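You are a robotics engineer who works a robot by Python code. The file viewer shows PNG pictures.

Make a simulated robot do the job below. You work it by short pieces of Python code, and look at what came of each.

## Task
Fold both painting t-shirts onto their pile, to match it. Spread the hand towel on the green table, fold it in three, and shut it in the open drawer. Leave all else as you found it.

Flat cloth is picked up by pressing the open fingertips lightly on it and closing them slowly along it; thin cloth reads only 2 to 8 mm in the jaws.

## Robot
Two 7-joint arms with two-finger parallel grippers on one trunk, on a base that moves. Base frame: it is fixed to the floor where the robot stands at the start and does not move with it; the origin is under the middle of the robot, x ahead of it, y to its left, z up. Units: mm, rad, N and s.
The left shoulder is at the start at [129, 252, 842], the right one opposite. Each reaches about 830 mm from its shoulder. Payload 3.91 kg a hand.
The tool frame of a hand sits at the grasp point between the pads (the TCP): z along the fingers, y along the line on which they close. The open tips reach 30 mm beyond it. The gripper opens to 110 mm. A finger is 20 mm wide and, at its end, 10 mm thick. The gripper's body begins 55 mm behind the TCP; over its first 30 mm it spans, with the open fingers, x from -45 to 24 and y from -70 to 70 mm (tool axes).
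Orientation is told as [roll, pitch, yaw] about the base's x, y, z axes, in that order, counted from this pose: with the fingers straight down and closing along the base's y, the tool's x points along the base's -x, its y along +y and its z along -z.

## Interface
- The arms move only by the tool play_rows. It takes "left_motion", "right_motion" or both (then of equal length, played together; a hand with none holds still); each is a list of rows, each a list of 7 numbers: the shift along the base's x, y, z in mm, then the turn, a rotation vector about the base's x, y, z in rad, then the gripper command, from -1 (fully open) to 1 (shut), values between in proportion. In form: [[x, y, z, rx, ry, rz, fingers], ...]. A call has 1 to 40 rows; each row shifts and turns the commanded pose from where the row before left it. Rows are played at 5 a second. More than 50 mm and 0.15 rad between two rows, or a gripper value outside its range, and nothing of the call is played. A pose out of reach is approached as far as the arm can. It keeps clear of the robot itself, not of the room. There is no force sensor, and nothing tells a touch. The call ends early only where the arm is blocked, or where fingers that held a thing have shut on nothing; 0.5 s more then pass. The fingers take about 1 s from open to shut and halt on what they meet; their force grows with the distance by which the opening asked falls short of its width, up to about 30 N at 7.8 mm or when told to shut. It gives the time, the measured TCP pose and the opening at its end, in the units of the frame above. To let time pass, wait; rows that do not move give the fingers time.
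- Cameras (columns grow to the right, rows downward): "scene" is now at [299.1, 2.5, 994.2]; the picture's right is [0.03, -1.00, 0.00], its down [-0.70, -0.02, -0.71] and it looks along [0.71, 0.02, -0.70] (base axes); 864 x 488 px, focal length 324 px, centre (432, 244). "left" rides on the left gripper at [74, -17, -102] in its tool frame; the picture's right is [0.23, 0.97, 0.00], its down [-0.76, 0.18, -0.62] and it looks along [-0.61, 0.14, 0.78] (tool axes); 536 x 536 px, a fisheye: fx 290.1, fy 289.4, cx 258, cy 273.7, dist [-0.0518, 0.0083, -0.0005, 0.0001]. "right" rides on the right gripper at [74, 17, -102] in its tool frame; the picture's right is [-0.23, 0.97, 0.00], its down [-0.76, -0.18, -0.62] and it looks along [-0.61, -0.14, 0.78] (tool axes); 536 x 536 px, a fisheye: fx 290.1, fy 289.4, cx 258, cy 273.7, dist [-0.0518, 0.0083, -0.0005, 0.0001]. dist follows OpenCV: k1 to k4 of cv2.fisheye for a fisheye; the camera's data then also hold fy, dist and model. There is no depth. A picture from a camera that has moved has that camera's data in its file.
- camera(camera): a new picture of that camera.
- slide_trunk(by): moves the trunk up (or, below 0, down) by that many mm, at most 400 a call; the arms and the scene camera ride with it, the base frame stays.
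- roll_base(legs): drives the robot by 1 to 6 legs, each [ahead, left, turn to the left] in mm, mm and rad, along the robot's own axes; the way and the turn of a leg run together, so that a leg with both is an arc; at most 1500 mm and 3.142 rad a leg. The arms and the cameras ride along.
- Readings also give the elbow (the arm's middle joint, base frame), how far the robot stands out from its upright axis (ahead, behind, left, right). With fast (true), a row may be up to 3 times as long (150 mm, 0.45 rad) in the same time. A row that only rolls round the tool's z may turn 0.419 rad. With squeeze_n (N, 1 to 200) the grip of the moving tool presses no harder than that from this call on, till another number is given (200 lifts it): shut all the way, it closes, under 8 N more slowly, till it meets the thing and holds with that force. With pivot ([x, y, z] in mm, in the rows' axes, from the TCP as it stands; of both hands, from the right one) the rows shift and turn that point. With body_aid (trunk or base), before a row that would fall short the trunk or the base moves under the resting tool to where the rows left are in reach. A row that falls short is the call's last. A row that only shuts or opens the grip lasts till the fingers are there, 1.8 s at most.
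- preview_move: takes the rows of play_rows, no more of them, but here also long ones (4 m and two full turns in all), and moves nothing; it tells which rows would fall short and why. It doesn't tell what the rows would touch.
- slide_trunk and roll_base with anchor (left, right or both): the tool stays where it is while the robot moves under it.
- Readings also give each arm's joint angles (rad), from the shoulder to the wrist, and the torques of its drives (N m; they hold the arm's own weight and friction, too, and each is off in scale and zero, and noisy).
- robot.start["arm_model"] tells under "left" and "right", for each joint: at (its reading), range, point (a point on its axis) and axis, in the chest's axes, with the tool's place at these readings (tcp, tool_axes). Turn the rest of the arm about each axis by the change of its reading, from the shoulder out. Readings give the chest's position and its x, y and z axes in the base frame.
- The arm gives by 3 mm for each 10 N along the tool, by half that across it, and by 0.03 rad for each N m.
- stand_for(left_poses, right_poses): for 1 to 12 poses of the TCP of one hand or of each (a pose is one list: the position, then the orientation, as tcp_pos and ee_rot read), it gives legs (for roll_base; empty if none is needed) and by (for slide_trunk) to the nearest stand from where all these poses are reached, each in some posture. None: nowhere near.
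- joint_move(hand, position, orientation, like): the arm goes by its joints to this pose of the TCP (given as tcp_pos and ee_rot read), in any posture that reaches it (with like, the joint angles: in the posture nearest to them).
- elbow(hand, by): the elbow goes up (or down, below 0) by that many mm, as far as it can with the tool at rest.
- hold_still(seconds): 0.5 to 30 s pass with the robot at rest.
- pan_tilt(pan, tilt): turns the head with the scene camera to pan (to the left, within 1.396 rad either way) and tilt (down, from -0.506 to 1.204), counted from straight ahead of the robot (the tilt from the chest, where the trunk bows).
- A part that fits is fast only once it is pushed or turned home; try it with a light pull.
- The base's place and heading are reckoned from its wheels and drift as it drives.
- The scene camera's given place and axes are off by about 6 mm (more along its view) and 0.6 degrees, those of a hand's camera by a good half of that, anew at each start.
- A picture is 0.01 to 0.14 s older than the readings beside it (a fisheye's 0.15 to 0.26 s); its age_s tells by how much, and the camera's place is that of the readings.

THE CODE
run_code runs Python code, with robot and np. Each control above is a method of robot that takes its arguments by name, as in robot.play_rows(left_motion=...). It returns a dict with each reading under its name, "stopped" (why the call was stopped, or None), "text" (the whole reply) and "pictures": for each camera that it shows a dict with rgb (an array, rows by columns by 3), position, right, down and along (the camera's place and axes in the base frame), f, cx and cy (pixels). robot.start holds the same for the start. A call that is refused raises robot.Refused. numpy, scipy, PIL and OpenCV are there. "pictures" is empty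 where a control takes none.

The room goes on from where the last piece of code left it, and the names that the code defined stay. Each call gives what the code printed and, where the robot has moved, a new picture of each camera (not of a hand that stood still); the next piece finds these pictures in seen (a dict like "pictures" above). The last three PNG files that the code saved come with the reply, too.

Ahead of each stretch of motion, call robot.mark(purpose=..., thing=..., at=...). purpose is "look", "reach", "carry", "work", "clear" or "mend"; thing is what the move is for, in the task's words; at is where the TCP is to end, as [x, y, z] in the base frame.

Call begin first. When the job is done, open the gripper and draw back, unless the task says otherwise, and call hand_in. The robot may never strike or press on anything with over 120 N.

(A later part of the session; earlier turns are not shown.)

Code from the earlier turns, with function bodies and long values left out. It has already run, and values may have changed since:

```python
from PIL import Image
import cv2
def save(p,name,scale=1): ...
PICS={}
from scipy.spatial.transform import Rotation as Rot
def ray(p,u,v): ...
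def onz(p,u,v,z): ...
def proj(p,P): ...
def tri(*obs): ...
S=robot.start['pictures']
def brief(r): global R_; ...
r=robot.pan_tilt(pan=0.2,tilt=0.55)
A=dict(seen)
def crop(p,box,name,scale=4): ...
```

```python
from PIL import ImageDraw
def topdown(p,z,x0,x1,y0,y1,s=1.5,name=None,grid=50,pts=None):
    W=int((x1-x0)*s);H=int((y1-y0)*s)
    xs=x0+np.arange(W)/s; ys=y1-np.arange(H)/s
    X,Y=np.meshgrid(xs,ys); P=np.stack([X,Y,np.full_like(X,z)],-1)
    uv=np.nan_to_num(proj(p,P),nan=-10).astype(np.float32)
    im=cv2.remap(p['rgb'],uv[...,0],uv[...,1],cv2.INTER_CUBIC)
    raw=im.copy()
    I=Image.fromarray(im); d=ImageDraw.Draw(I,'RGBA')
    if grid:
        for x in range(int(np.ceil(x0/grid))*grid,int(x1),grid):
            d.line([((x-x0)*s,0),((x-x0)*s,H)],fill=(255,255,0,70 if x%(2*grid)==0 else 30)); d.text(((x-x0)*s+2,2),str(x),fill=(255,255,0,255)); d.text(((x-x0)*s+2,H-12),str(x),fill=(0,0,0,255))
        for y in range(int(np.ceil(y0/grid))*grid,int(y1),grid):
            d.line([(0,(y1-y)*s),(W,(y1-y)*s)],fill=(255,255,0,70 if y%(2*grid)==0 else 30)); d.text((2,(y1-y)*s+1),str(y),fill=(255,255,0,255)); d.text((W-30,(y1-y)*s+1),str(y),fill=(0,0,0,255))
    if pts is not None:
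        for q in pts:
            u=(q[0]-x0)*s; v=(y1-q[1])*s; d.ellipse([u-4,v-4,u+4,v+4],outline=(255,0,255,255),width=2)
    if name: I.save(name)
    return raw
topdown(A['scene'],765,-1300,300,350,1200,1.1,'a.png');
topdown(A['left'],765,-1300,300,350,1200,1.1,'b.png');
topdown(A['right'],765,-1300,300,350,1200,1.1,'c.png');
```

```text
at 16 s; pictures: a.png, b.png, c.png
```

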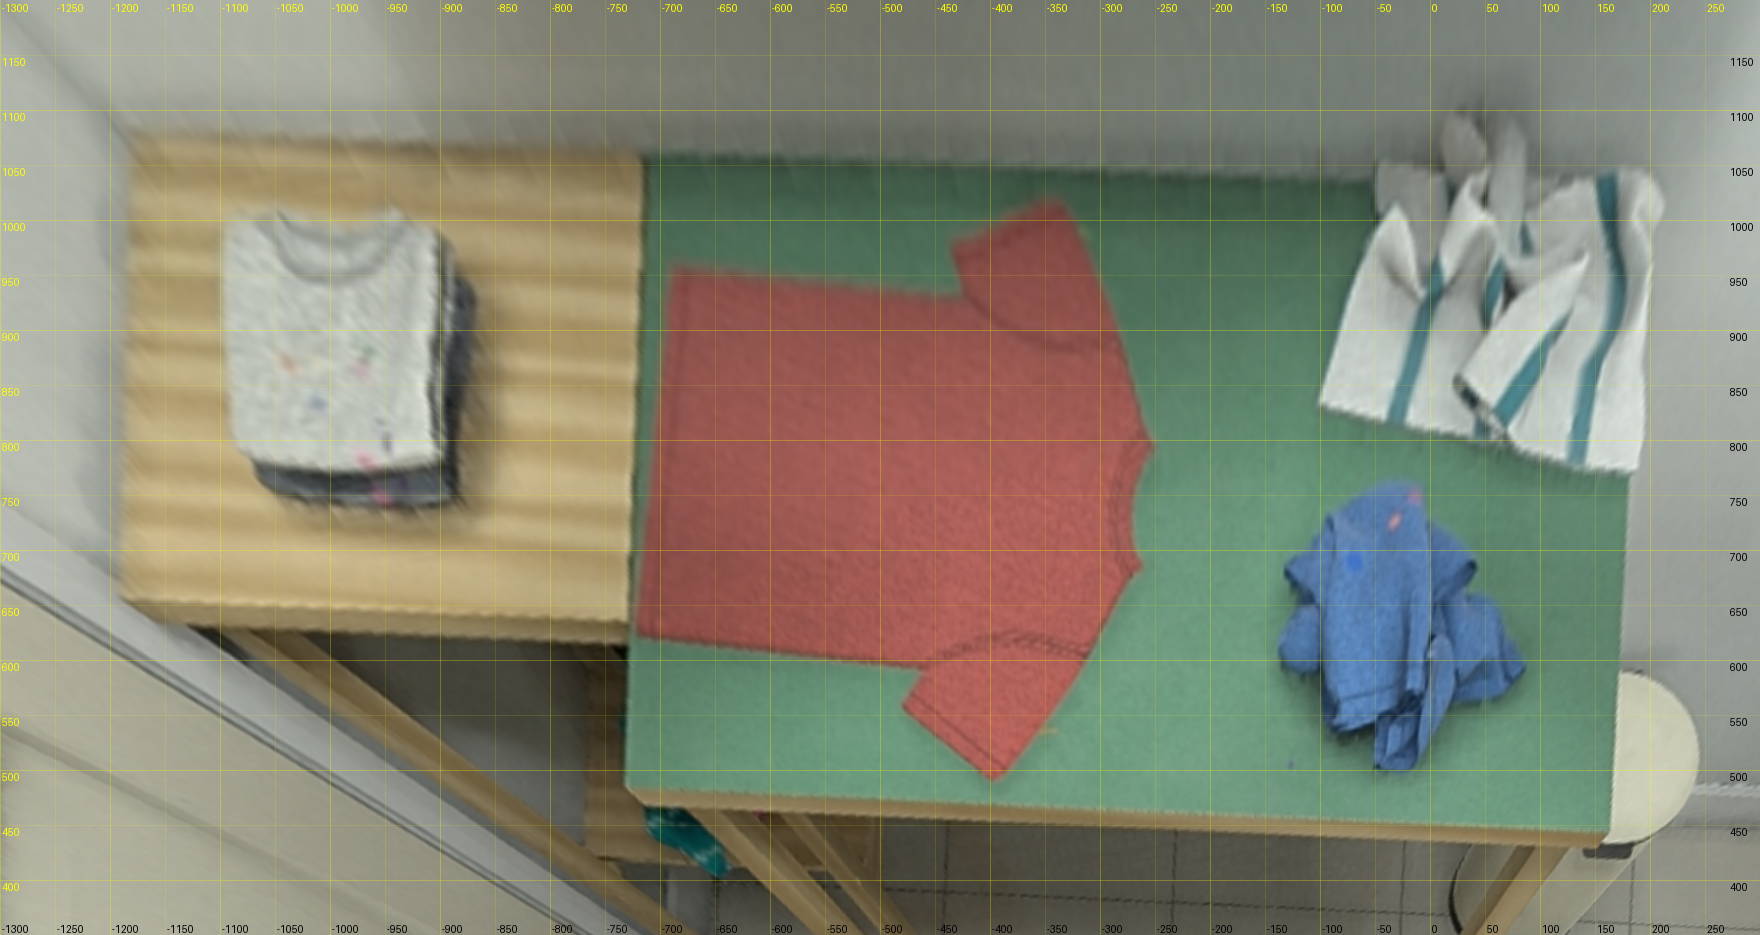

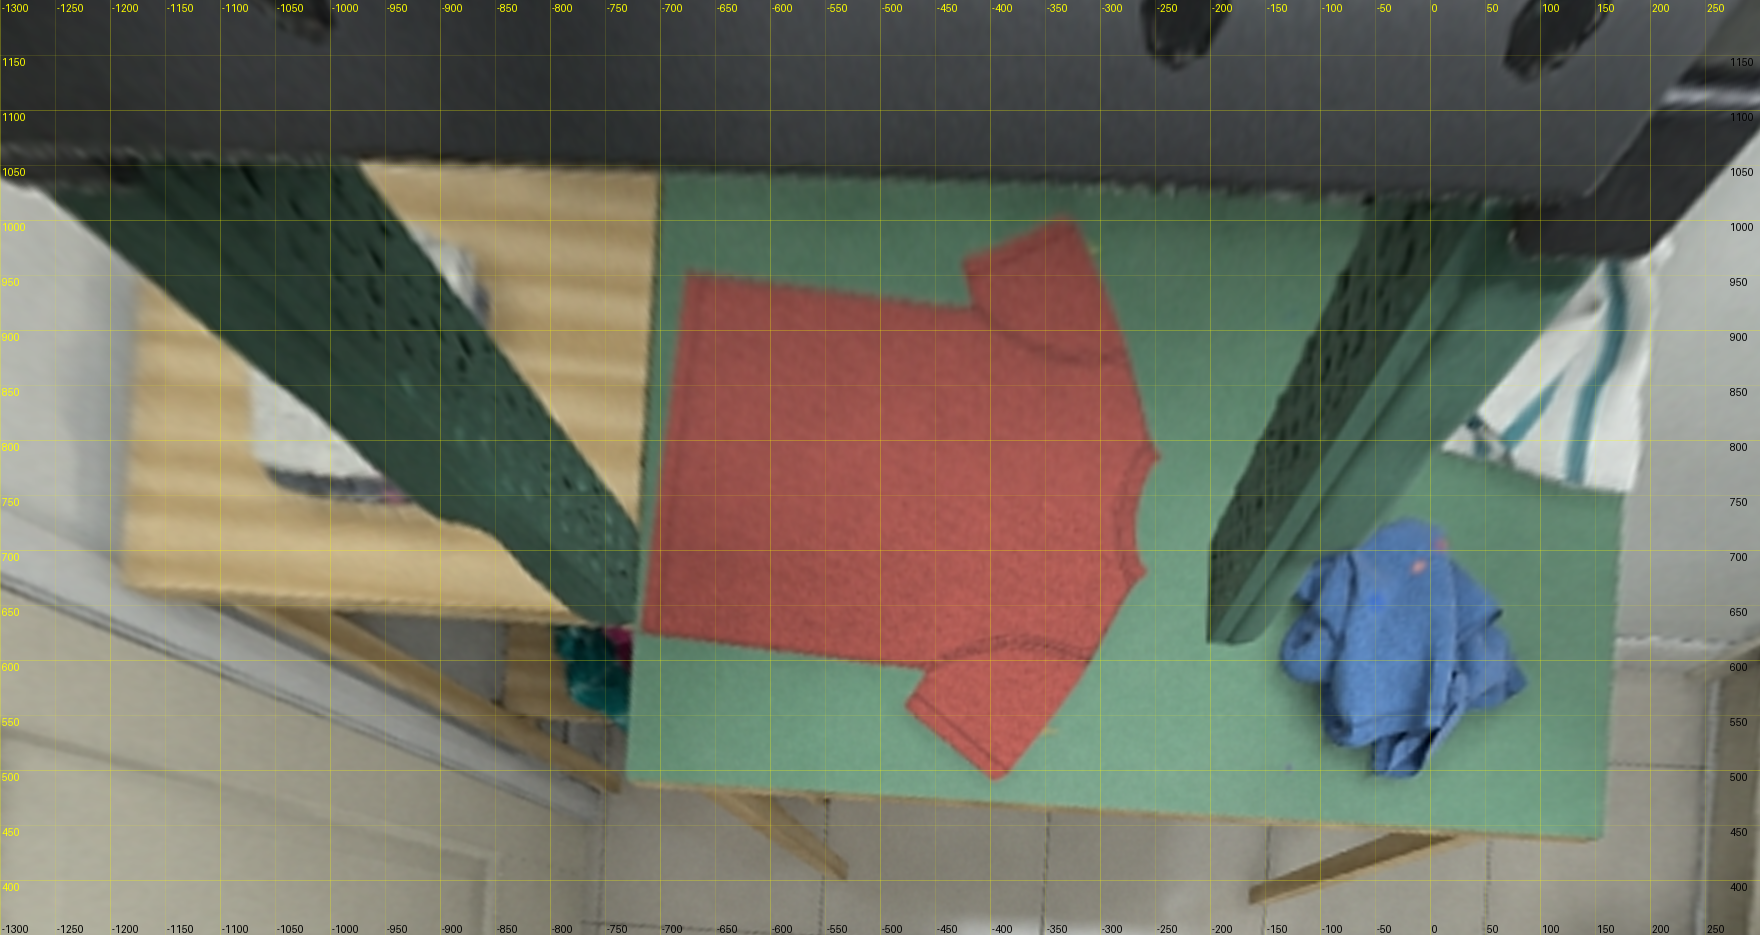

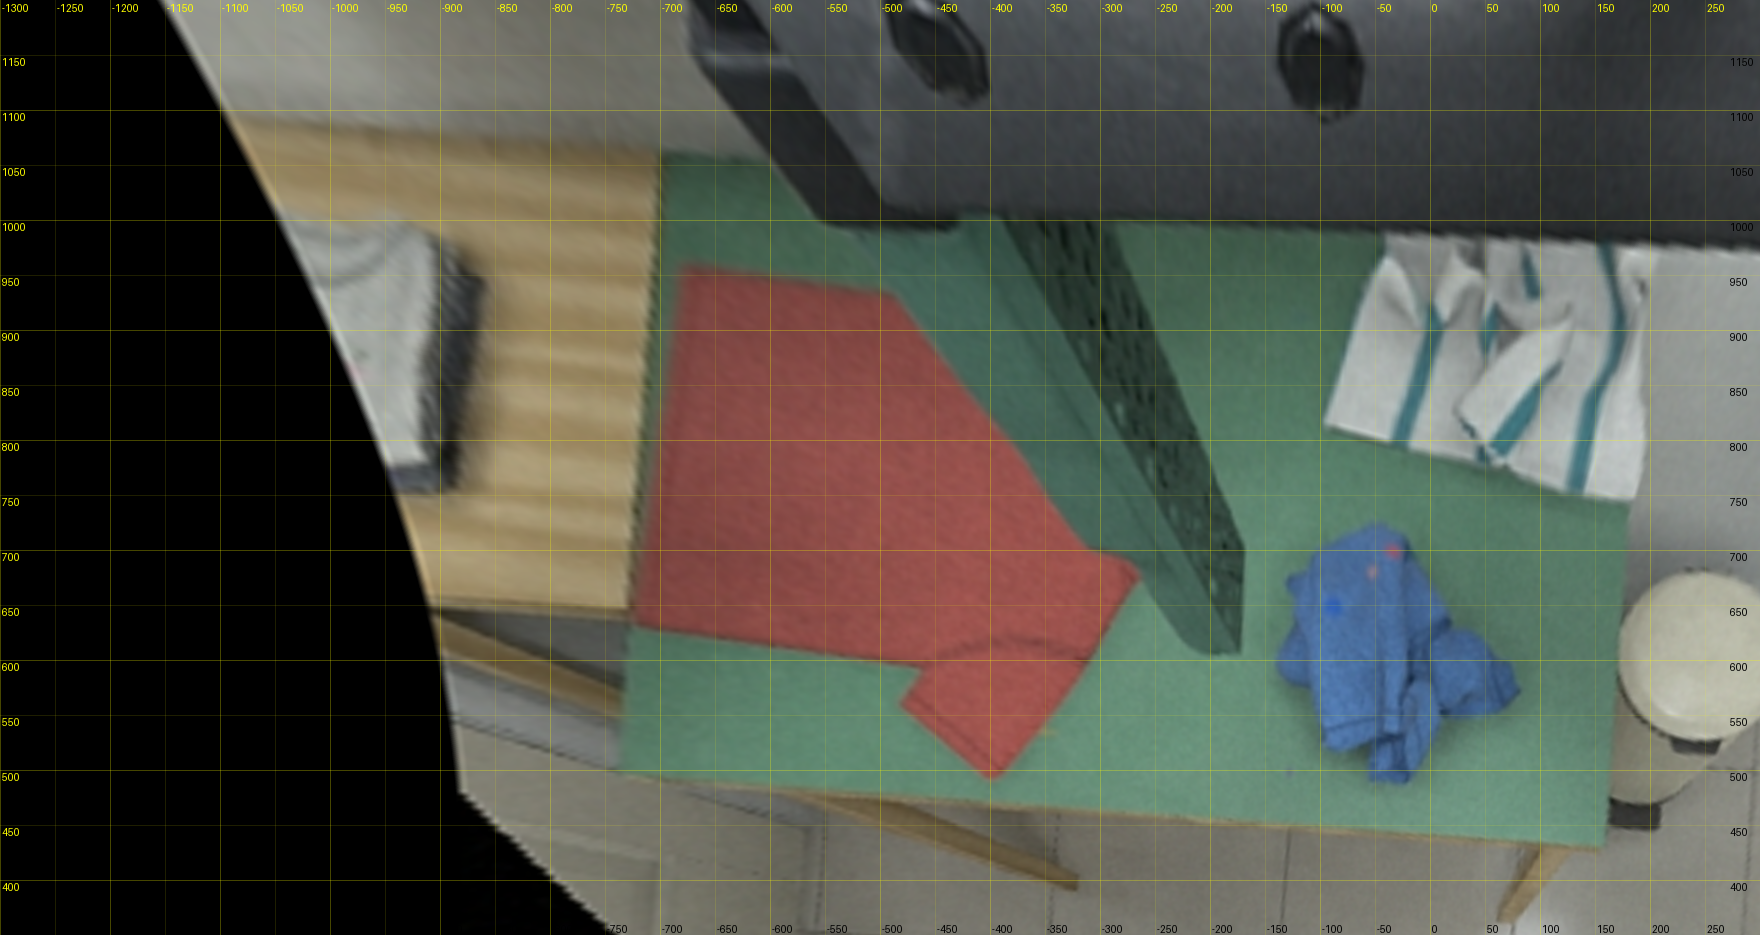

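```python
crop(A['scene'],(280,100,680,220),'a.png',4)
crop(A['right'],(400,230,536,400),'b.png',6)
crop(A['left'],(0,0,536,420),'c.png',3)
print('feet',onz(A['left'],205,3,0),onz(A['left'],255,8,0),onz(A['right'],255,15,0),onz(A['right'],303,7,0))
print('legs',onz(A['scene'],327,470,0),onz(A['left'],310,140,0),onz(A['left'],143,107,0),onz(A['scene'],248,407,0))
print('wall floor',onz(A['scene'],192,476,0),onz(A['scene'],228,424,0),onz(A['left'],420,122,0),onz(A['left'],447,62,0))
# shelf: corners on the wall plane
def onplane(p,u,v,P0,n):
    d=ray(p,u,v);o=np.array(p['position']);n=np.array(n,float);return o+d*((np.array(P0)-o)@n)/(d@n)
nW=[0.045,1,0]
print('shelf back R (early)',onplane(PICS['l1'],354,93,(-100,1040,0),nW))
print('shelf front R',tri((PICS['l1'],339,70),(A['scene'],653,190)))
print('shelf front R low',tri((PICS['l1'],339,81),(A['scene'],652,196)))
```

```text
feet [-78.4 -79.4   0. ] [-305.9  -79.2    0. ] [-78.8 -89.6   0. ] [-306.9  -88.7    0. ]
legs [-706.8  530.4    0. ] [-700.7  535.4    0. ] [128. 492.   0.] [-1175.3   711.9     0. ]
wall floor [-1207.4   424.6     0. ] [-1210.9   626.9     0. ] [-1238.3   236.3     0. ] [-1294.2  -183.1     0. ]
shelf back R (early) [ 199.6 1026.5 1111.9]
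shelf front R (array([ 183.5,  765.2, 1124.8]), [2.8318254955476165, 2.8318254955475157])
shelf front R low (array([ 183.6,  763.7, 1108.9]), [0.2573398789932247, 0.2573398789933342])
at 16 s; pictures: a.png, b.png, c.png
```

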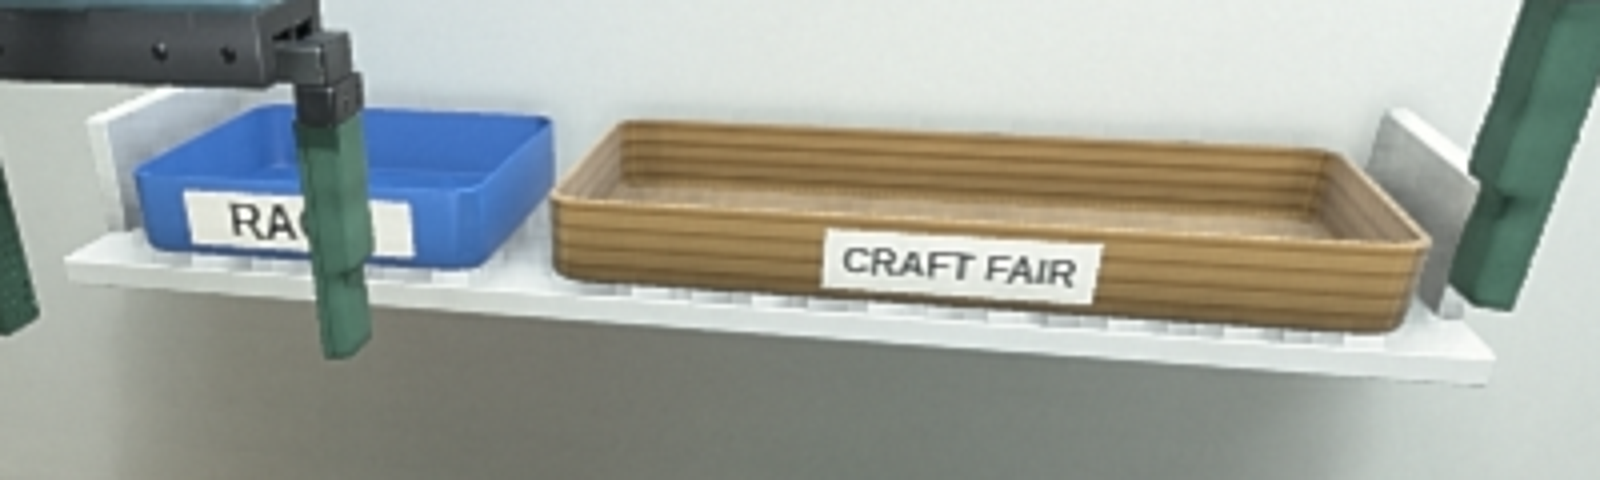

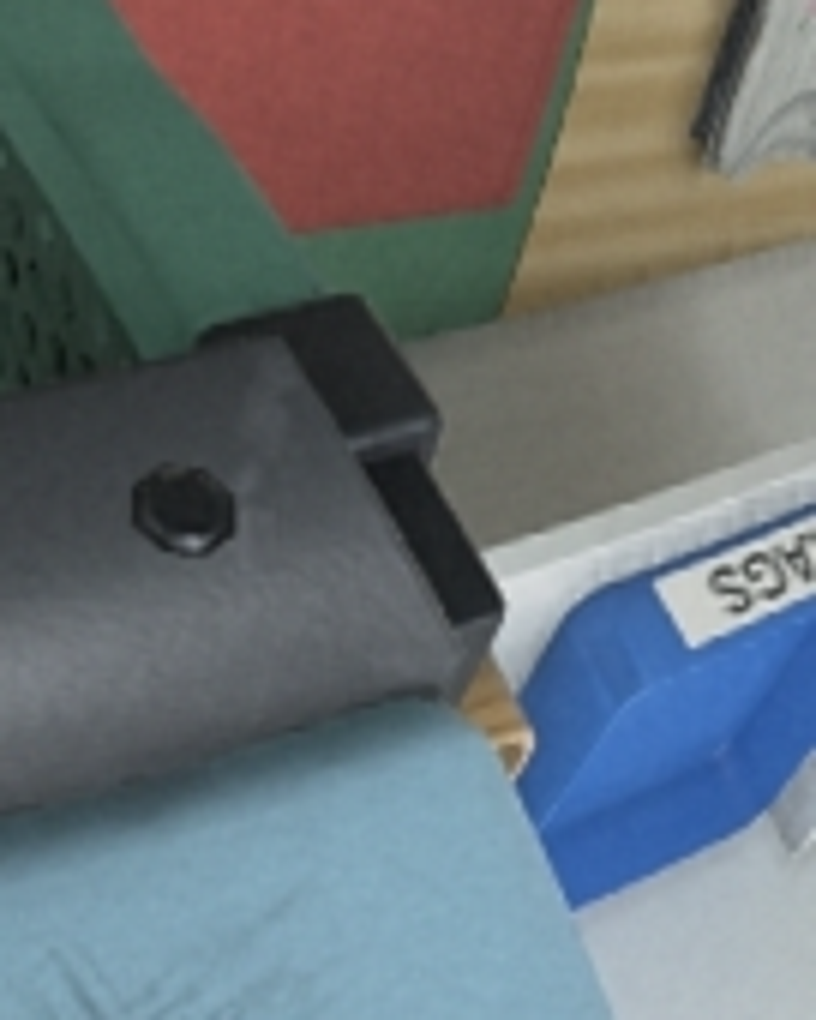

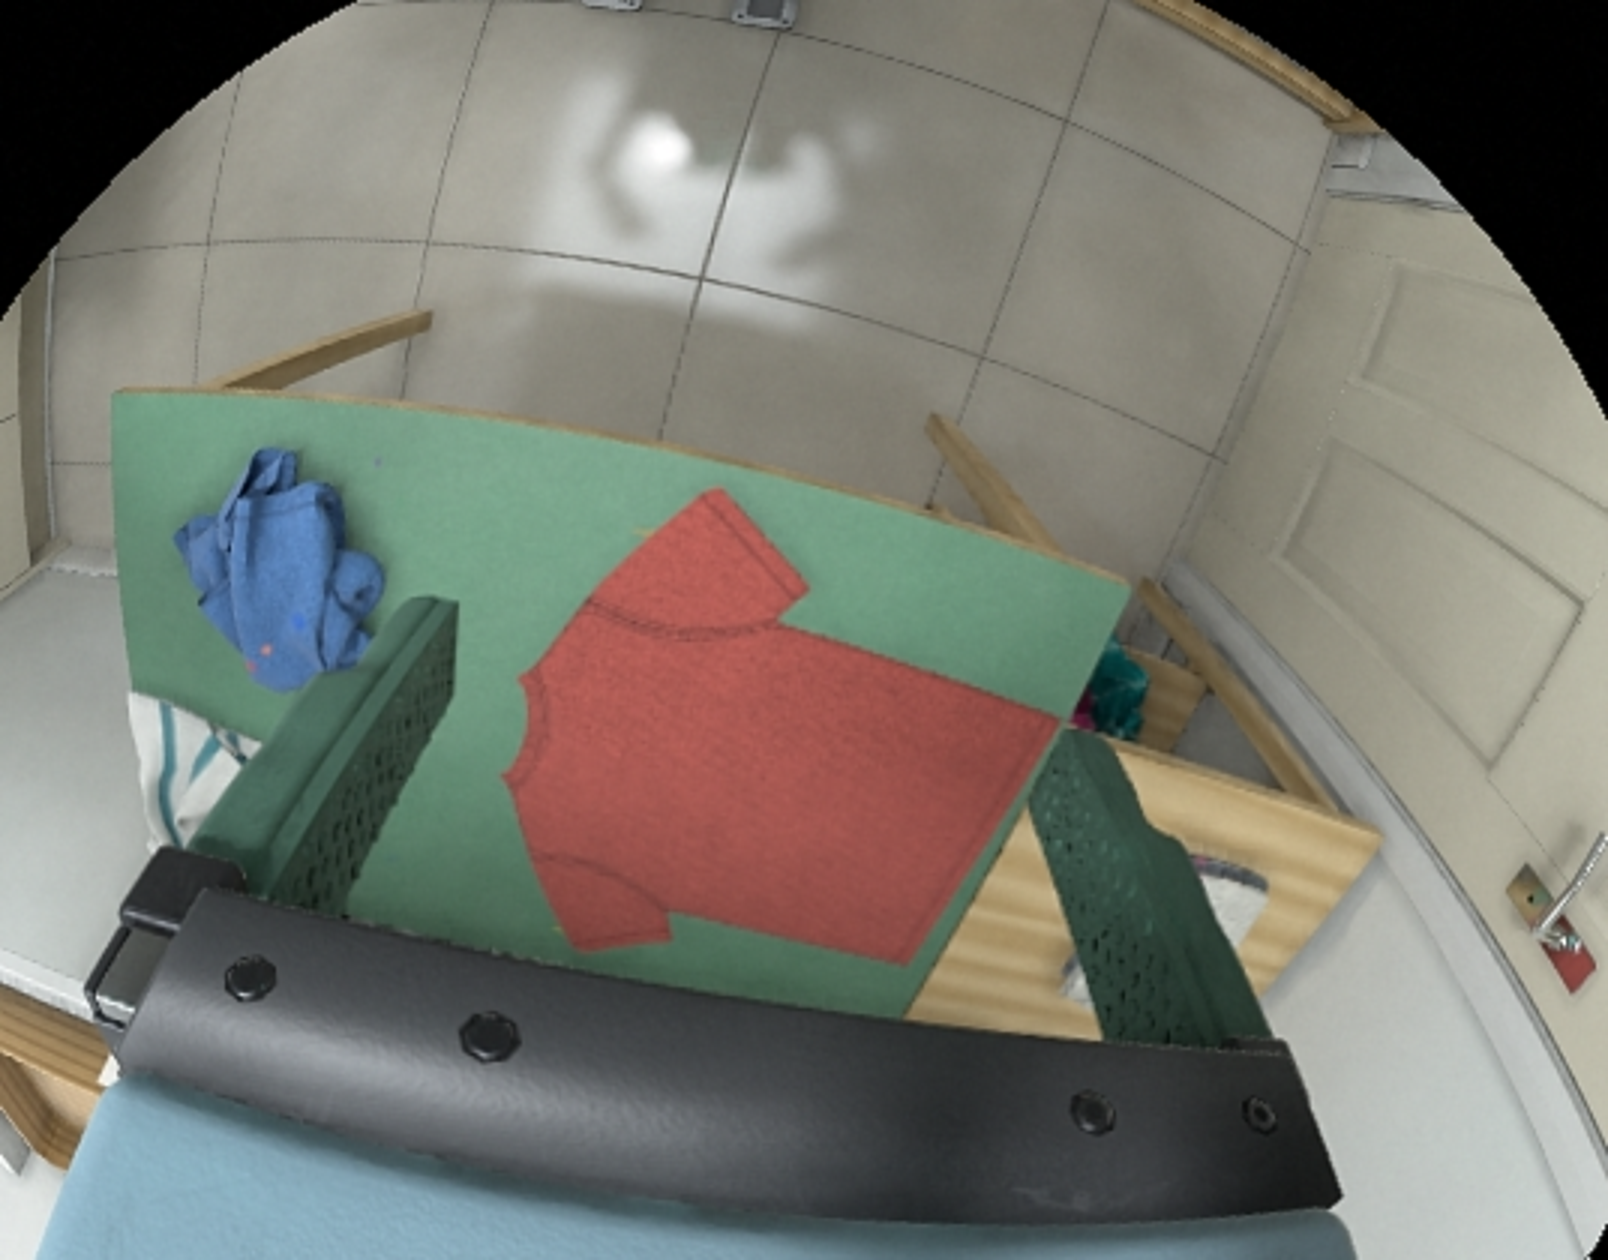

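```python
import time
print('shelf FL',onz(A['scene'],297,165,1125),'FR',onz(A['scene'],653,189,1125))
from scipy.optimize import least_squares
AM=robot.start['arm_model']
R0=np.diag([-1.,1,-1])
def e2R(e): return Rot.from_euler('xyz',e).as_matrix()@R0
def R2e(R): return Rot.from_matrix(R@R0.T).as_euler('xyz')
def rv(v): return Rot.from_rotvec(v).as_matrix()
def _rod(a,t):
    K=np.array([[0,-a[2],a[1]],[a[2],0,-a[0]],[-a[1],a[0],0]]);return np.eye(3)+np.sin(t)*K+(1-np.cos(t))*K@K
_M={h:dict(at=np.array(AM[h]['at']),ax=[np.array(a)/np.linalg.norm(a) for a in AM[h]['axis']],pt=np.array(AM[h]['point']),tcp=np.array(AM[h]['tcp']),T=np.array(AM[h]['tool_axes']).T,rng=np.array(AM[h]['range'])) for h in AM}
def fk(h,q,chest):
    m=_M[h];R=chest[1].copy();t=chest[0].copy();pts=[]
    for i in range(7):
        pts.append(R@m['pt'][i]+t)
        Ri=_rod(m['ax'][i],q[i]-m['at'][i]); t=t+R@(m['pt'][i]-Ri@m['pt'][i]); R=R@Ri
    return R@m['tcp']+t,R@m['T'],np.array(pts)
def chest_of(r): return (np.array(r['chest position'],float),np.array(r['chest axes'],float).T)
for h in ('left','right'):
    p,R,pts=fk(h,R_[h+'_joint angles'],chest_of(R_))
    print(h,p,R_[h+'_tcp_pos'],np.round(R2e(R),3).tolist(),R_[h+'_ee_rot'],pts[3],R_[h+'_elbow'],pts[1],pts[5])
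def mkchest(x,y,hd,z):
    f=(z-856.4)/(1211.8-856.4); a=0.773+(0.3275-0.773)*f; dx=117+(26-117)*f
    Rz=rv([0,0,hd]); return (np.array([x,y,z])+Rz@np.array([dx,0,0]),Rz@rv([0,a,0]))
def ik(h,P,Rt,chest,q0,w=2.0):
    m=_M[h];lo=m['rng'][:,0]+0.02;hi=m['rng'][:,1]-0.02
    q0=np.clip(q0,lo+1e-3,hi-1e-3)
    def res(q):
        p,R,_=fk(h,q,chest)
        return np.r_[p-P,200*Rot.from_matrix(R@Rt.T).as_rotvec(),w*(q-q0)]
    s=least_squares(res,q0,bounds=(lo,hi),max_nfev=60)
    r=res(s.x);return s.x,np.linalg.norm(r[:3]),np.linalg.norm(r[3:6])/200
# pile corners
sc=A['scene']
for z in (790,800):
    print(z,[onz(sc,150+u/6,200+v/6,z)[:2] for u,v in [(436,372),(718,402),(885,222),(635,195)]])
print('bottom',[onz(sc,150+u/6,200+v/6,765)[:2] for u,v in [(432,412),(700,448),(900,275)]])
print('pink',tri((sc,150+600/6,200+395/6),(A['left'],1200/3,858/3)))
```

```text
shelf FL [-715.2  792.  1125. ] FR [ 181.   765.7 1125. ]
left [-415.1  378.7 1277.5] [-414.7, 378.7, 1277.2] [0.002, -0.006, 1.544] [0.004, -0.005, 1.543] [-574.2  151.5 1330.5] [-574.2, 152.2, 1330.1] [-439.  -127.4 1205.5] [-414.8  377.4 1467.5]
right [  28.1  348.5 1319.6] [28.3, 348.6, 1319.6] [0.002, 0.001, 1.528] [0.002, 0.0, 1.527] [ 183.8  121.8 1369.3] [184.0, 122.0, 1369.1] [  64.8 -144.  1205.5] [  28.4  348.6 1509.6]
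790 [array([-1039.5,   752.7]), array([-868. ,  752.7]), array([-879. ,  948.3]), array([-1055.7,   953.4])]
800 [array([-1025.8,   740.3]), array([-857.1,  740.3]), array([-868. ,  932.7]), array([-1041.8,   937.7])]
bottom [array([-1047.7,   748. ]), array([-879.3,  742.5]), array([-863.2,  927.6])]
pink (array([-888.4,  701.2,  827.9]), [1.3692907553994236, 1.3692907553992735])
at 16 s; pictures: none, as the robot has not moved
```

```python
from scipy.spatial.transform import Slerp
from scipy.interpolate import PchipInterpolator
ZT=765.
def O(psi,tilt=0,roll=0): return rv([0,0,psi])@rv([0,-tilt,0])@rv([roll,0,0])@R0
def tip2tcp(tip,R): return np.array(tip,float)-30*R[:,2]
CMD={}
def sync(r=None,hands=('left','right')):
    r=r or R_
    for h in hands:
        w=CMD[h]['w'] if h in CMD else 110.
        CMD[h]=dict(p=np.array(r[h+'_tcp_pos'],float),R=e2R(r[h+'_ee_rot']),w=w)
def G(w): return float(np.clip(1-2*w/110.,-1,1))
def W(tip=None,R=None,w=None): return dict(tip=None if tip is None else np.array(tip,float),R=R,w=w)
def plan(L=None,Rr=None,v=30,om=0.13,n=None,smooth=True,start=None):
    """waypoints give the FINGERTIP point; returns per hand a list of (tcp,R,w)"""
    start=start or CMD
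    H={h:w for h,w in (('left',L),('right',Rr)) if w}
    K=max(len(w) for w in H.values()); full={}
    for h,ws in H.items():
        c=start[h]; cur=(c['p']+30*c['R'][:,2],c['R'],c['w']); lst=[cur]
        for i in range(K):
            x=ws[i] if i<len(ws) else W()
            cur=(cur[0] if x['tip'] is None else x['tip'],cur[1] if x['R'] is None else x['R'],cur[2] if x['w'] is None else x['w']); lst.append(cur)
        full[h]=lst
    vs=v if hasattr(v,'__len__') else [v]*K
    ns=[]
    for i in range(K):
        m=1
        for h,l in full.items():
            m=max(m,np.linalg.norm(l[i+1][0]-l[i][0])/vs[i],np.linalg.norm(Rot.from_matrix(l[i+1][1]@l[i][1].T).as_rotvec())/om)
        ns.append(int(np.ceil(m-1e-6)) if not(n and n[i]) else n[i])
    T=np.r_[0,np.cumsum(ns)]; ts=np.arange(1,T[-1]+1); out={}
    for h,l in full.items():
        P=np.array([a[0] for a in l])
        Pi=PchipInterpolator(T,P)(ts) if (smooth and K>1) else np.stack([np.interp(ts,T,P[:,k]) for k in range(3)],1)
        Ri=Slerp(T,Rot.from_matrix(np.array([a[1] for a in l])))(ts).as_matrix()
        wi=np.interp(ts,T,[a[2] for a in l])
        out[h]=[(Pi[k]-30*Ri[k][:,2],Ri[k],wi[k]) for k in range(len(ts))]
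    return out
def rows_of(pl):
    rows={}
    for h,l in pl.items():
        p,R=CMD[h]['p'],CMD[h]['R']; rr=[]
        for (p1,R1,w) in l:
            rr.append([float(x) for x in np.r_[p1-p,Rot.from_matrix(R1@R.T).as_rotvec(),G(w)]]); p,R=p1,R1
        rows[h]=rr
    return rows
def short(r):
    global R_
    R_=r
    s='t=%.1f'%r['time']+(' STOPPED: %s'%r['stopped'] if r['stopped'] else '')
    for h in ('left','right'):
        R=e2R(r[h+'_ee_rot']);p=np.array(r[h+'_tcp_pos'])
        s+='\n  %s tip %s open %.1f err %s rot %.3f elbow %s q %s'%(h,p+30*R[:,2],r[h+'_opening'],p-CMD[h]['p'],np.linalg.norm(Rot.from_matrix(R@CMD[h]['R'].T).as_rotvec()),np.round(r[h+'_elbow']),[round(x,2) for x in r[h+'_joint angles']])
    known=('time','left_','right_','trunk travel','robot x','stands out','chest','head pan')
    extra=[l for l in r['text'].split('\n') if not l.startswith(known)]
    print(s,'\n  base',r['robot x, y, heading'],'chest',r['chest position'],*extra)
def play(pl,**kw):
    rows=rows_of(pl); N=len(next(iter(rows.values())))
    for h,rr in rows.items():
        a=np.array(rr); assert kw.get('fast') or (np.linalg.norm(a[:,:3],axis=1).max()<=50 and np.linalg.norm(a[:,3:6],axis=1).max()<=0.15),(h,np.linalg.norm(a[:,:3],axis=1).max(),np.linalg.norm(a[:,3:6],axis=1).max())
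    for i in range(0,N,40):
        r=robot.play_rows(**{h+'_motion':rr[i:i+40] for h,rr in rows.items()},**kw)
        j=min(i+40,N)-1
        for h in pl: CMD[h]=dict(p=pl[h][j][0].copy(),R=pl[h][j][1].copy(),w=pl[h][j][2])
        bad=r['stopped'] or any(np.linalg.norm(np.array(r[h+'_tcp_pos'])-CMD[h]['p'])>12 for h in pl)
        if bad:
            short(r); sync(r); raise RuntimeError('move ended short')
    short(r); return r
def preview(pl):
    rows=rows_of(pl)
    N=len(next(iter(rows.values())))
    if N>40:
        k=int(np.ceil(N/40)); idx=list(range(N-1,-1,-k))[::-1]
        rows=rows_of({h:[l[i] for i in idx] for h,l in pl.items()})
    r=robot.preview_move(**{h+'_motion':rr for h,rr in rows.items()}); print('preview(%d rows):'%N,r['text'][:900]); return r
def go(L=None,Rr=None,v=30,om=0.13,n=None,smooth=True,**kw): return play(plan(L,Rr,v,om,n,smooth),**kw)
def chk(h,seq,chest,q0):
    q=np.array(q0)
    for tip,R in seq:
        for it in range(3): q,e,er=ik(h,tip2tcp(tip,R),R,chest,q)
        pts=fk(h,q,chest)[2]
        print(h,np.round(tip),'err %.0f %.2f'%(e,er),[round(x,2) for x in q],'elbow',np.round(pts[3]),'wrist',np.round(pts[5]))
    return q
sync()
a=-0.114
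for zc in (1211,1110):
    ch=mkchest(-520,90,1.50,zc); print(zc)
    chk('left',[([-697,645,765],O(a)),([-680,510,775],O(a)),([-665,620,785],O(a)),([-640,790,765],O(a))],ch,[1.2,0.6,-1.0,1.4,1.3,-1.5,0.5])
    chk('right',[([-395,515,765],O(np.pi+a)),([-380,355,775],O(np.pi+a)),([-345,660,785],O(np.pi+a)),([-320,840,765],O(np.pi+a))],ch,[1.2,0.6,-1.0,1.4,1.3,-1.5,0.5])
print(robot.stand_for(left_poses=[[-697,645,795,0,0,a],[-680,510,805,0,0,a]],right_poses=[[-395,515,795,0,0,np.pi+a],[-380,355,805,0,0,np.pi+a],[-345,660,815,0,0,np.pi+a]])['text'])
```

```text
1211
left [-697  645  765] err 0 0.00 [np.float64(1.34), np.float64(0.55), np.float64(-1.32), np.float64(1.31), np.float64(1.12), np.float64(-1.4), np.float64(-0.87)] elbow [-898.  420. 1051.] wrist [-697.  645.  985.]
left [-680  510  775] err 0 0.00 [np.float64(1.21), np.float64(0.74), np.float64(-1.36), np.float64(1.89), np.float64(1.01), np.float64(-1.48), np.float64(-0.49)] elbow [-954.  376. 1039.] wrist [-680.  510.  995.]
left [-665  620  785] err 0 0.00 [np.float64(1.33), np.float64(0.54), np.float64(-1.31), np.float64(1.45), np.float64(1.1), np.float64(-1.47), np.float64(-0.74)] elbow [-896.  420. 1050.] wrist [-665.  620. 1005.]
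left [-640  790  765] err 25 0.11 [np.float64(1.53), np.float64(-0.04), np.float64(-1.24), np.float64(0.19), np.float64(1.16), np.float64(-1.17), np.float64(-1.39)] elbow [-706.  462. 1094.] wrist [-649.  748.  992.]
right [-395  515  765] err 0 0.00 [np.float64(1.28), np.float64(0.45), np.float64(-1.44), np.float64(1.68), np.float64(1.01), np.float64(-1.49), np.float64(-0.32)] elbow [-129.  365. 1027.] wrist [-395.  515.  985.]
right [-380  355  775] err 0 0.00 [np.float64(1.12), np.float64(0.65), np.float64(-1.53), np.float64(2.23), np.float64(0.82), np.float64(-1.6), np.float64(0.03)] elbow [ -75.  307. 1006.] wrist [-380.  355.  995.]
right [-345  660  785] err 0 0.00 [np.float64(1.41), np.float64(0.28), np.float64(-1.31), np.float64(1.05), np.float64(1.11), np.float64(-1.44), np.float64(-0.79)] elbow [-179.  405. 1059.] wrist [-345.  660. 1005.]
right [-320  840  765] err 68 0.27 [np.float64(1.55), np.float64(-0.05), np.float64(-1.31), np.float64(0.19), np.float64(1.2), np.float64(-1.01), np.float64(-1.27)] elbow [-289.  433. 1098.] wrist [-311.  725. 1000.]
1110
left [-697  645  765] err 0 0.00 [np.float64(1.53), np.float64(0.66), np.float64(-1.2), np.float64(1.61), np.float64(1.18), np.float64(-1.63), np.float64(-0.74)] elbow [-929.  442.  977.] wrist [-697.  645.  985.]
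left [-680  510  775] err 0 0.00 [np.float64(1.42), np.float64(0.8), np.float64(-1.21), np.float64(2.14), np.float64(1.17), np.float64(-1.71), np.float64(-0.37)] elbow [-969.  406.  965.] wrist [-680.  510.  995.]
left [-665  620  785] err 0 0.00 [np.float64(1.54), np.float64(0.62), np.float64(-1.2), np.float64(1.72), np.float64(1.2), np.float64(-1.69), np.float64(-0.62)] elbow [-920.  448.  978.] wrist [-665.  620. 1005.]
left [-640  790  765] err 0 0.00 [np.float64(1.76), np.float64(0.09), np.float64(-1.23), np.float64(0.48), np.float64(1.17), np.float64(-1.48), np.float64(-1.25)] elbow [-744.  502. 1024.] wrist [-640.  790.  985.]
right [-395  515  765] err 0 0.00 [np.float64(1.48), np.float64(0.5), np.float64(-1.3), np.float64(1.94), np.float64(1.12), np.float64(-1.73), np.float64(-0.19)] elbow [-111.  398.  950.] wrist [-395.  515.  985.]
right [-380  355  775] err 0 0.00 [np.float64(1.34), np.float64(0.62), np.float64(-1.37), np.float64(2.48), np.float64(1.05), np.float64(-1.86), np.float64(0.21)] elbow [-80. 357. 923.] wrist [-380.  355.  995.]
right [-345  660  785] err 0 0.00 [np.float64(1.63), np.float64(0.4), np.float64(-1.23), np.float64(1.37), np.float64(1.18), np.float64(-1.66), np.float64(-0.64)] elbow [-139.  431.  988.] wrist [-345.  660. 1005.]
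right [-320  840  765] err 37 0.16 [np.float64(1.82), np.float64(-0.06), np.float64(-1.28), np.float64(0.19), np.float64(1.22), np.float64(-1.26), np.float64(-1.28)] elbow [-290.  470. 1043.] wrist [-315.  773.  989.]
legs: [[300.0, 225.0, 0.0]]
by: -100.0
at 16 s; pictures: scene
```

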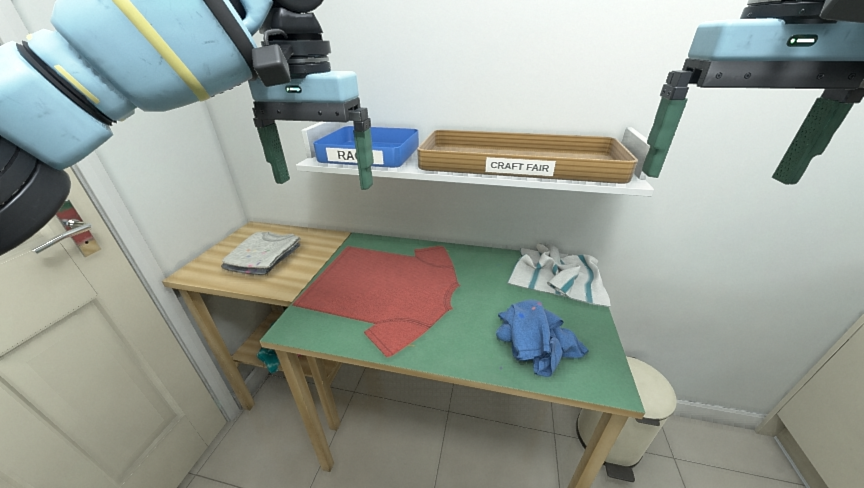

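```python
def base_of(r=None): return np.array((r or R_)['robot x, y, heading'],float)
def leg_to(x,y,hd,b=None):
    b=base_of() if b is None else b; th=hd-b[2]
    d=rv([0,0,-b[2]])[:2,:2]@np.array([x-b[0],y-b[1]])
    if abs(th)>1e-4:
        V=np.array([[np.sin(th),-(1-np.cos(th))],[1-np.cos(th),np.sin(th)]])/th; d=np.linalg.solve(V,d)
    return [float(d[0]),float(d[1]),float(th)]
def drive(*goals,**kw):
    global R_
    legs=[];b=base_of()
    for g in goals: legs.append(leg_to(*g,b=b)); b=np.array(g,float)
    r=robot.roll_base(legs=legs,**kw); R_=r
    if not kw.get('anchor'): sync(r)
    short(r); return r
def trunk(by,**kw):
    global R_
    r=robot.slide_trunk(by=by,**kw); R_=r
    if not kw.get('anchor'): sync(r)
    short(r); return r
def xf(goal,P,R,b=None):
    """pose that, after driving from b to goal, lands on P,R"""
    b=base_of() if b is None else b
    Q=rv([0,0,b[2]-goal[2]]); return Q@(np.array(P,float)-[goal[0],goal[1],0])+[b[0],b[1],0],Q@R
goal=(-510,110,1.50)
pl_,Rl=xf(goal,[-697,630,930],O(a)); pr_,Rr_=xf(goal,[-395,505,930],O(np.pi+a))
pl=plan([W(pl_,Rl,50)],[W(pr_,Rr_,54)],v=35,om=0.12)
preview(pl)
```

```text
preview(14 rows): every row is in reach
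at 16 s; pictures: scene
```

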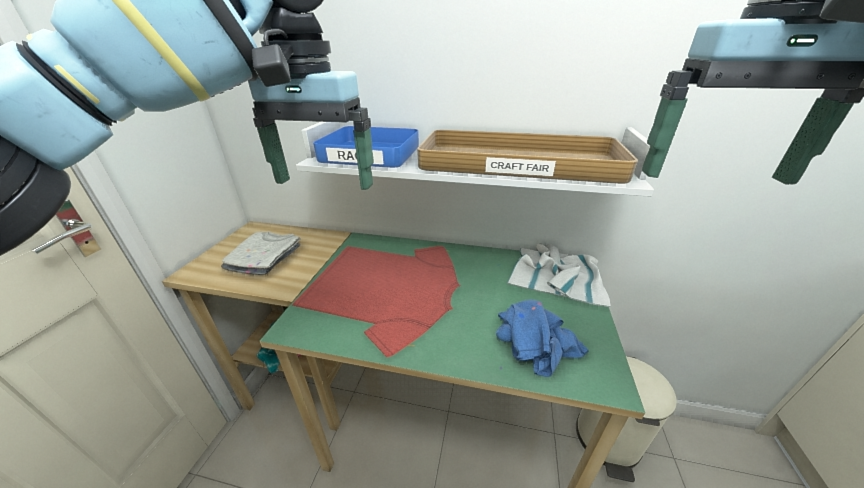

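```python
robot.mark(purpose="reach",thing="red painting t-shirt",at=[-697,640,795])
play(pl)
drive(goal)
r=robot.pan_tilt(pan=0.1,tilt=0.85); short(r)
```

```text
t=19.0
  left tip [-400.4  332.6  929.2] open 49.8 err [ 0.4  0.1 -0.8] rot 0.007 elbow [-638.  141. 1196.] q [1.88, 0.76, -1.71, 1.71, 1.54, -1.42, -0.66]
  right tip [-93.7 220.3 930.1] open 53.8 err [0.2 0.4 0.1] rot 0.006 elbow [ 199.  162. 1225.] q [1.99, 0.47, -1.84, 1.98, 1.55, -1.33, -0.02] 
  base [-193.2, -179.3, 1.54] chest [-187.3, -154.1, 1211.2] left joints allow a turn about the tool's z of: [2.269, -3.665] right joints allow a turn about the tool's z of: [2.967, -2.967]
t=22.6
  left tip [-703.3  634.3  929.7] open 49.8 err [0. 0. 0.] rot 0.000 elbow [-947.  451. 1196.] q [1.88, 0.76, -1.71, 1.71, 1.54, -1.42, -0.66]
  right tip [-399.8  511.7  930. ] open 53.8 err [0. 0. 0.] rot 0.000 elbow [-110.  445. 1225.] q [1.99, 0.47, -1.84, 1.99, 1.55, -1.33, -0.01] 
  base [-509.2, 116.1, 1.504] chest [-505.7, 141.0, 1211.0]
t=23.8
  left tip [-704.2  634.9  929.1] open 49.8 err [-0.9  0.6 -0.6] rot 0.000 elbow [-947.  452. 1196.] q [1.88, 0.76, -1.71, 1.71, 1.54, -1.42, -0.66]
  right tip [-400.9  512.3  929.6] open 53.8 err [-1.2  0.6 -0.4] rot 0.002 elbow [-110.  445. 1225.] q [1.99, 0.47, -1.84, 1.99, 1.55, -1.33, -0.01] 
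  base [-509.5, 116.4, 1.504] chest [-506.6, 142.0, 1211.1]
at 24 s; pictures: scene, right, left
```

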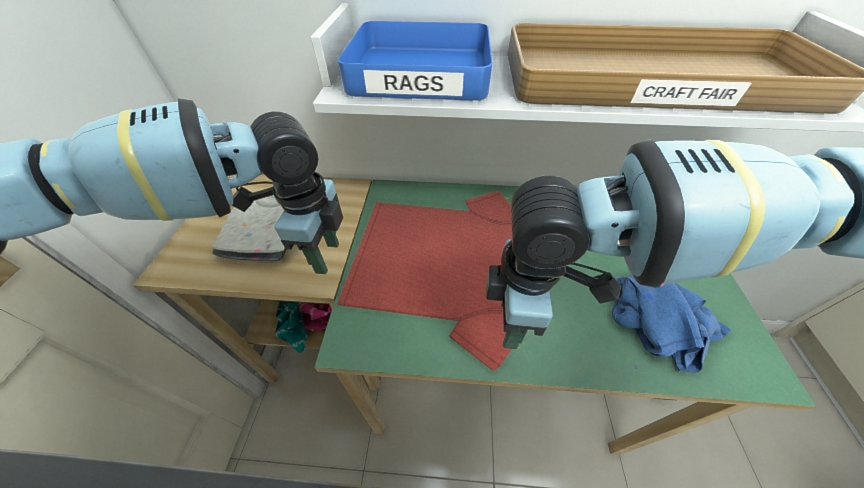

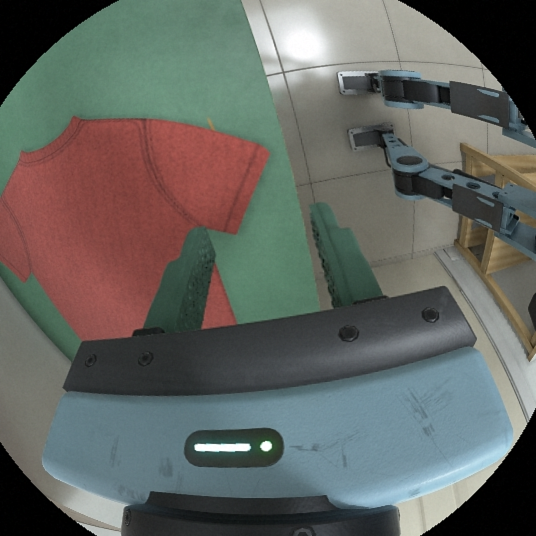

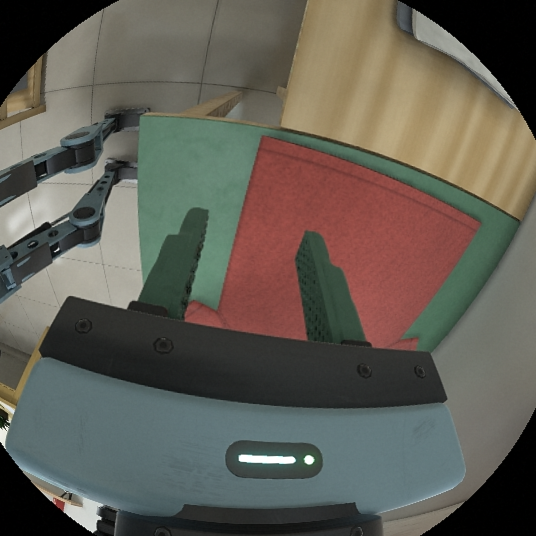

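```python
B=dict(seen); PICS['B']=B
print('hem near',tri((B['scene'],338,304),(B['left'],262,136)))
print('hem far',tri((B['scene'],377,203),(B['left'],482,223)))
print('table FL',tri((B['scene'],315,368),(B['left'],141,115)))
print('sleeve tip',tri((B['scene'],496,371),(B['right'],270,152)))
print('cuff low',tri((B['scene'],450,335),(B['right'],237,235),(B['left'],193,300)))
topdown(B['scene'],765,-1150,-150,400,1100,1.6,'a.png');
topdown(B['left'],765,-1000,-300,400,1100,1.6,'b.png');
topdown(B['right'],765,-700,-100,400,1100,1.6,'c.png');
```

```text
hem near (array([-722.3,  635.2,  762.8]), [1.13613624516767, 1.1361362451675974])
hem far (array([-684.3,  955.9,  772.9]), [2.242152076436645, 2.242152076436574])
table FL (array([-738.5,  500.2,  751.1]), [1.018863253951694, 1.0188632539514442])
sleeve tip (array([-398.1,  498.1,  778.2]), [2.1278684698461583, 2.127868469846104])
cuff low (array([-483.4,  568.2,  767.4]), [2.9996981146884947, 1.800716062538488, 2.115544299903837])
at 24 s; pictures: a.png, b.png, c.png
```

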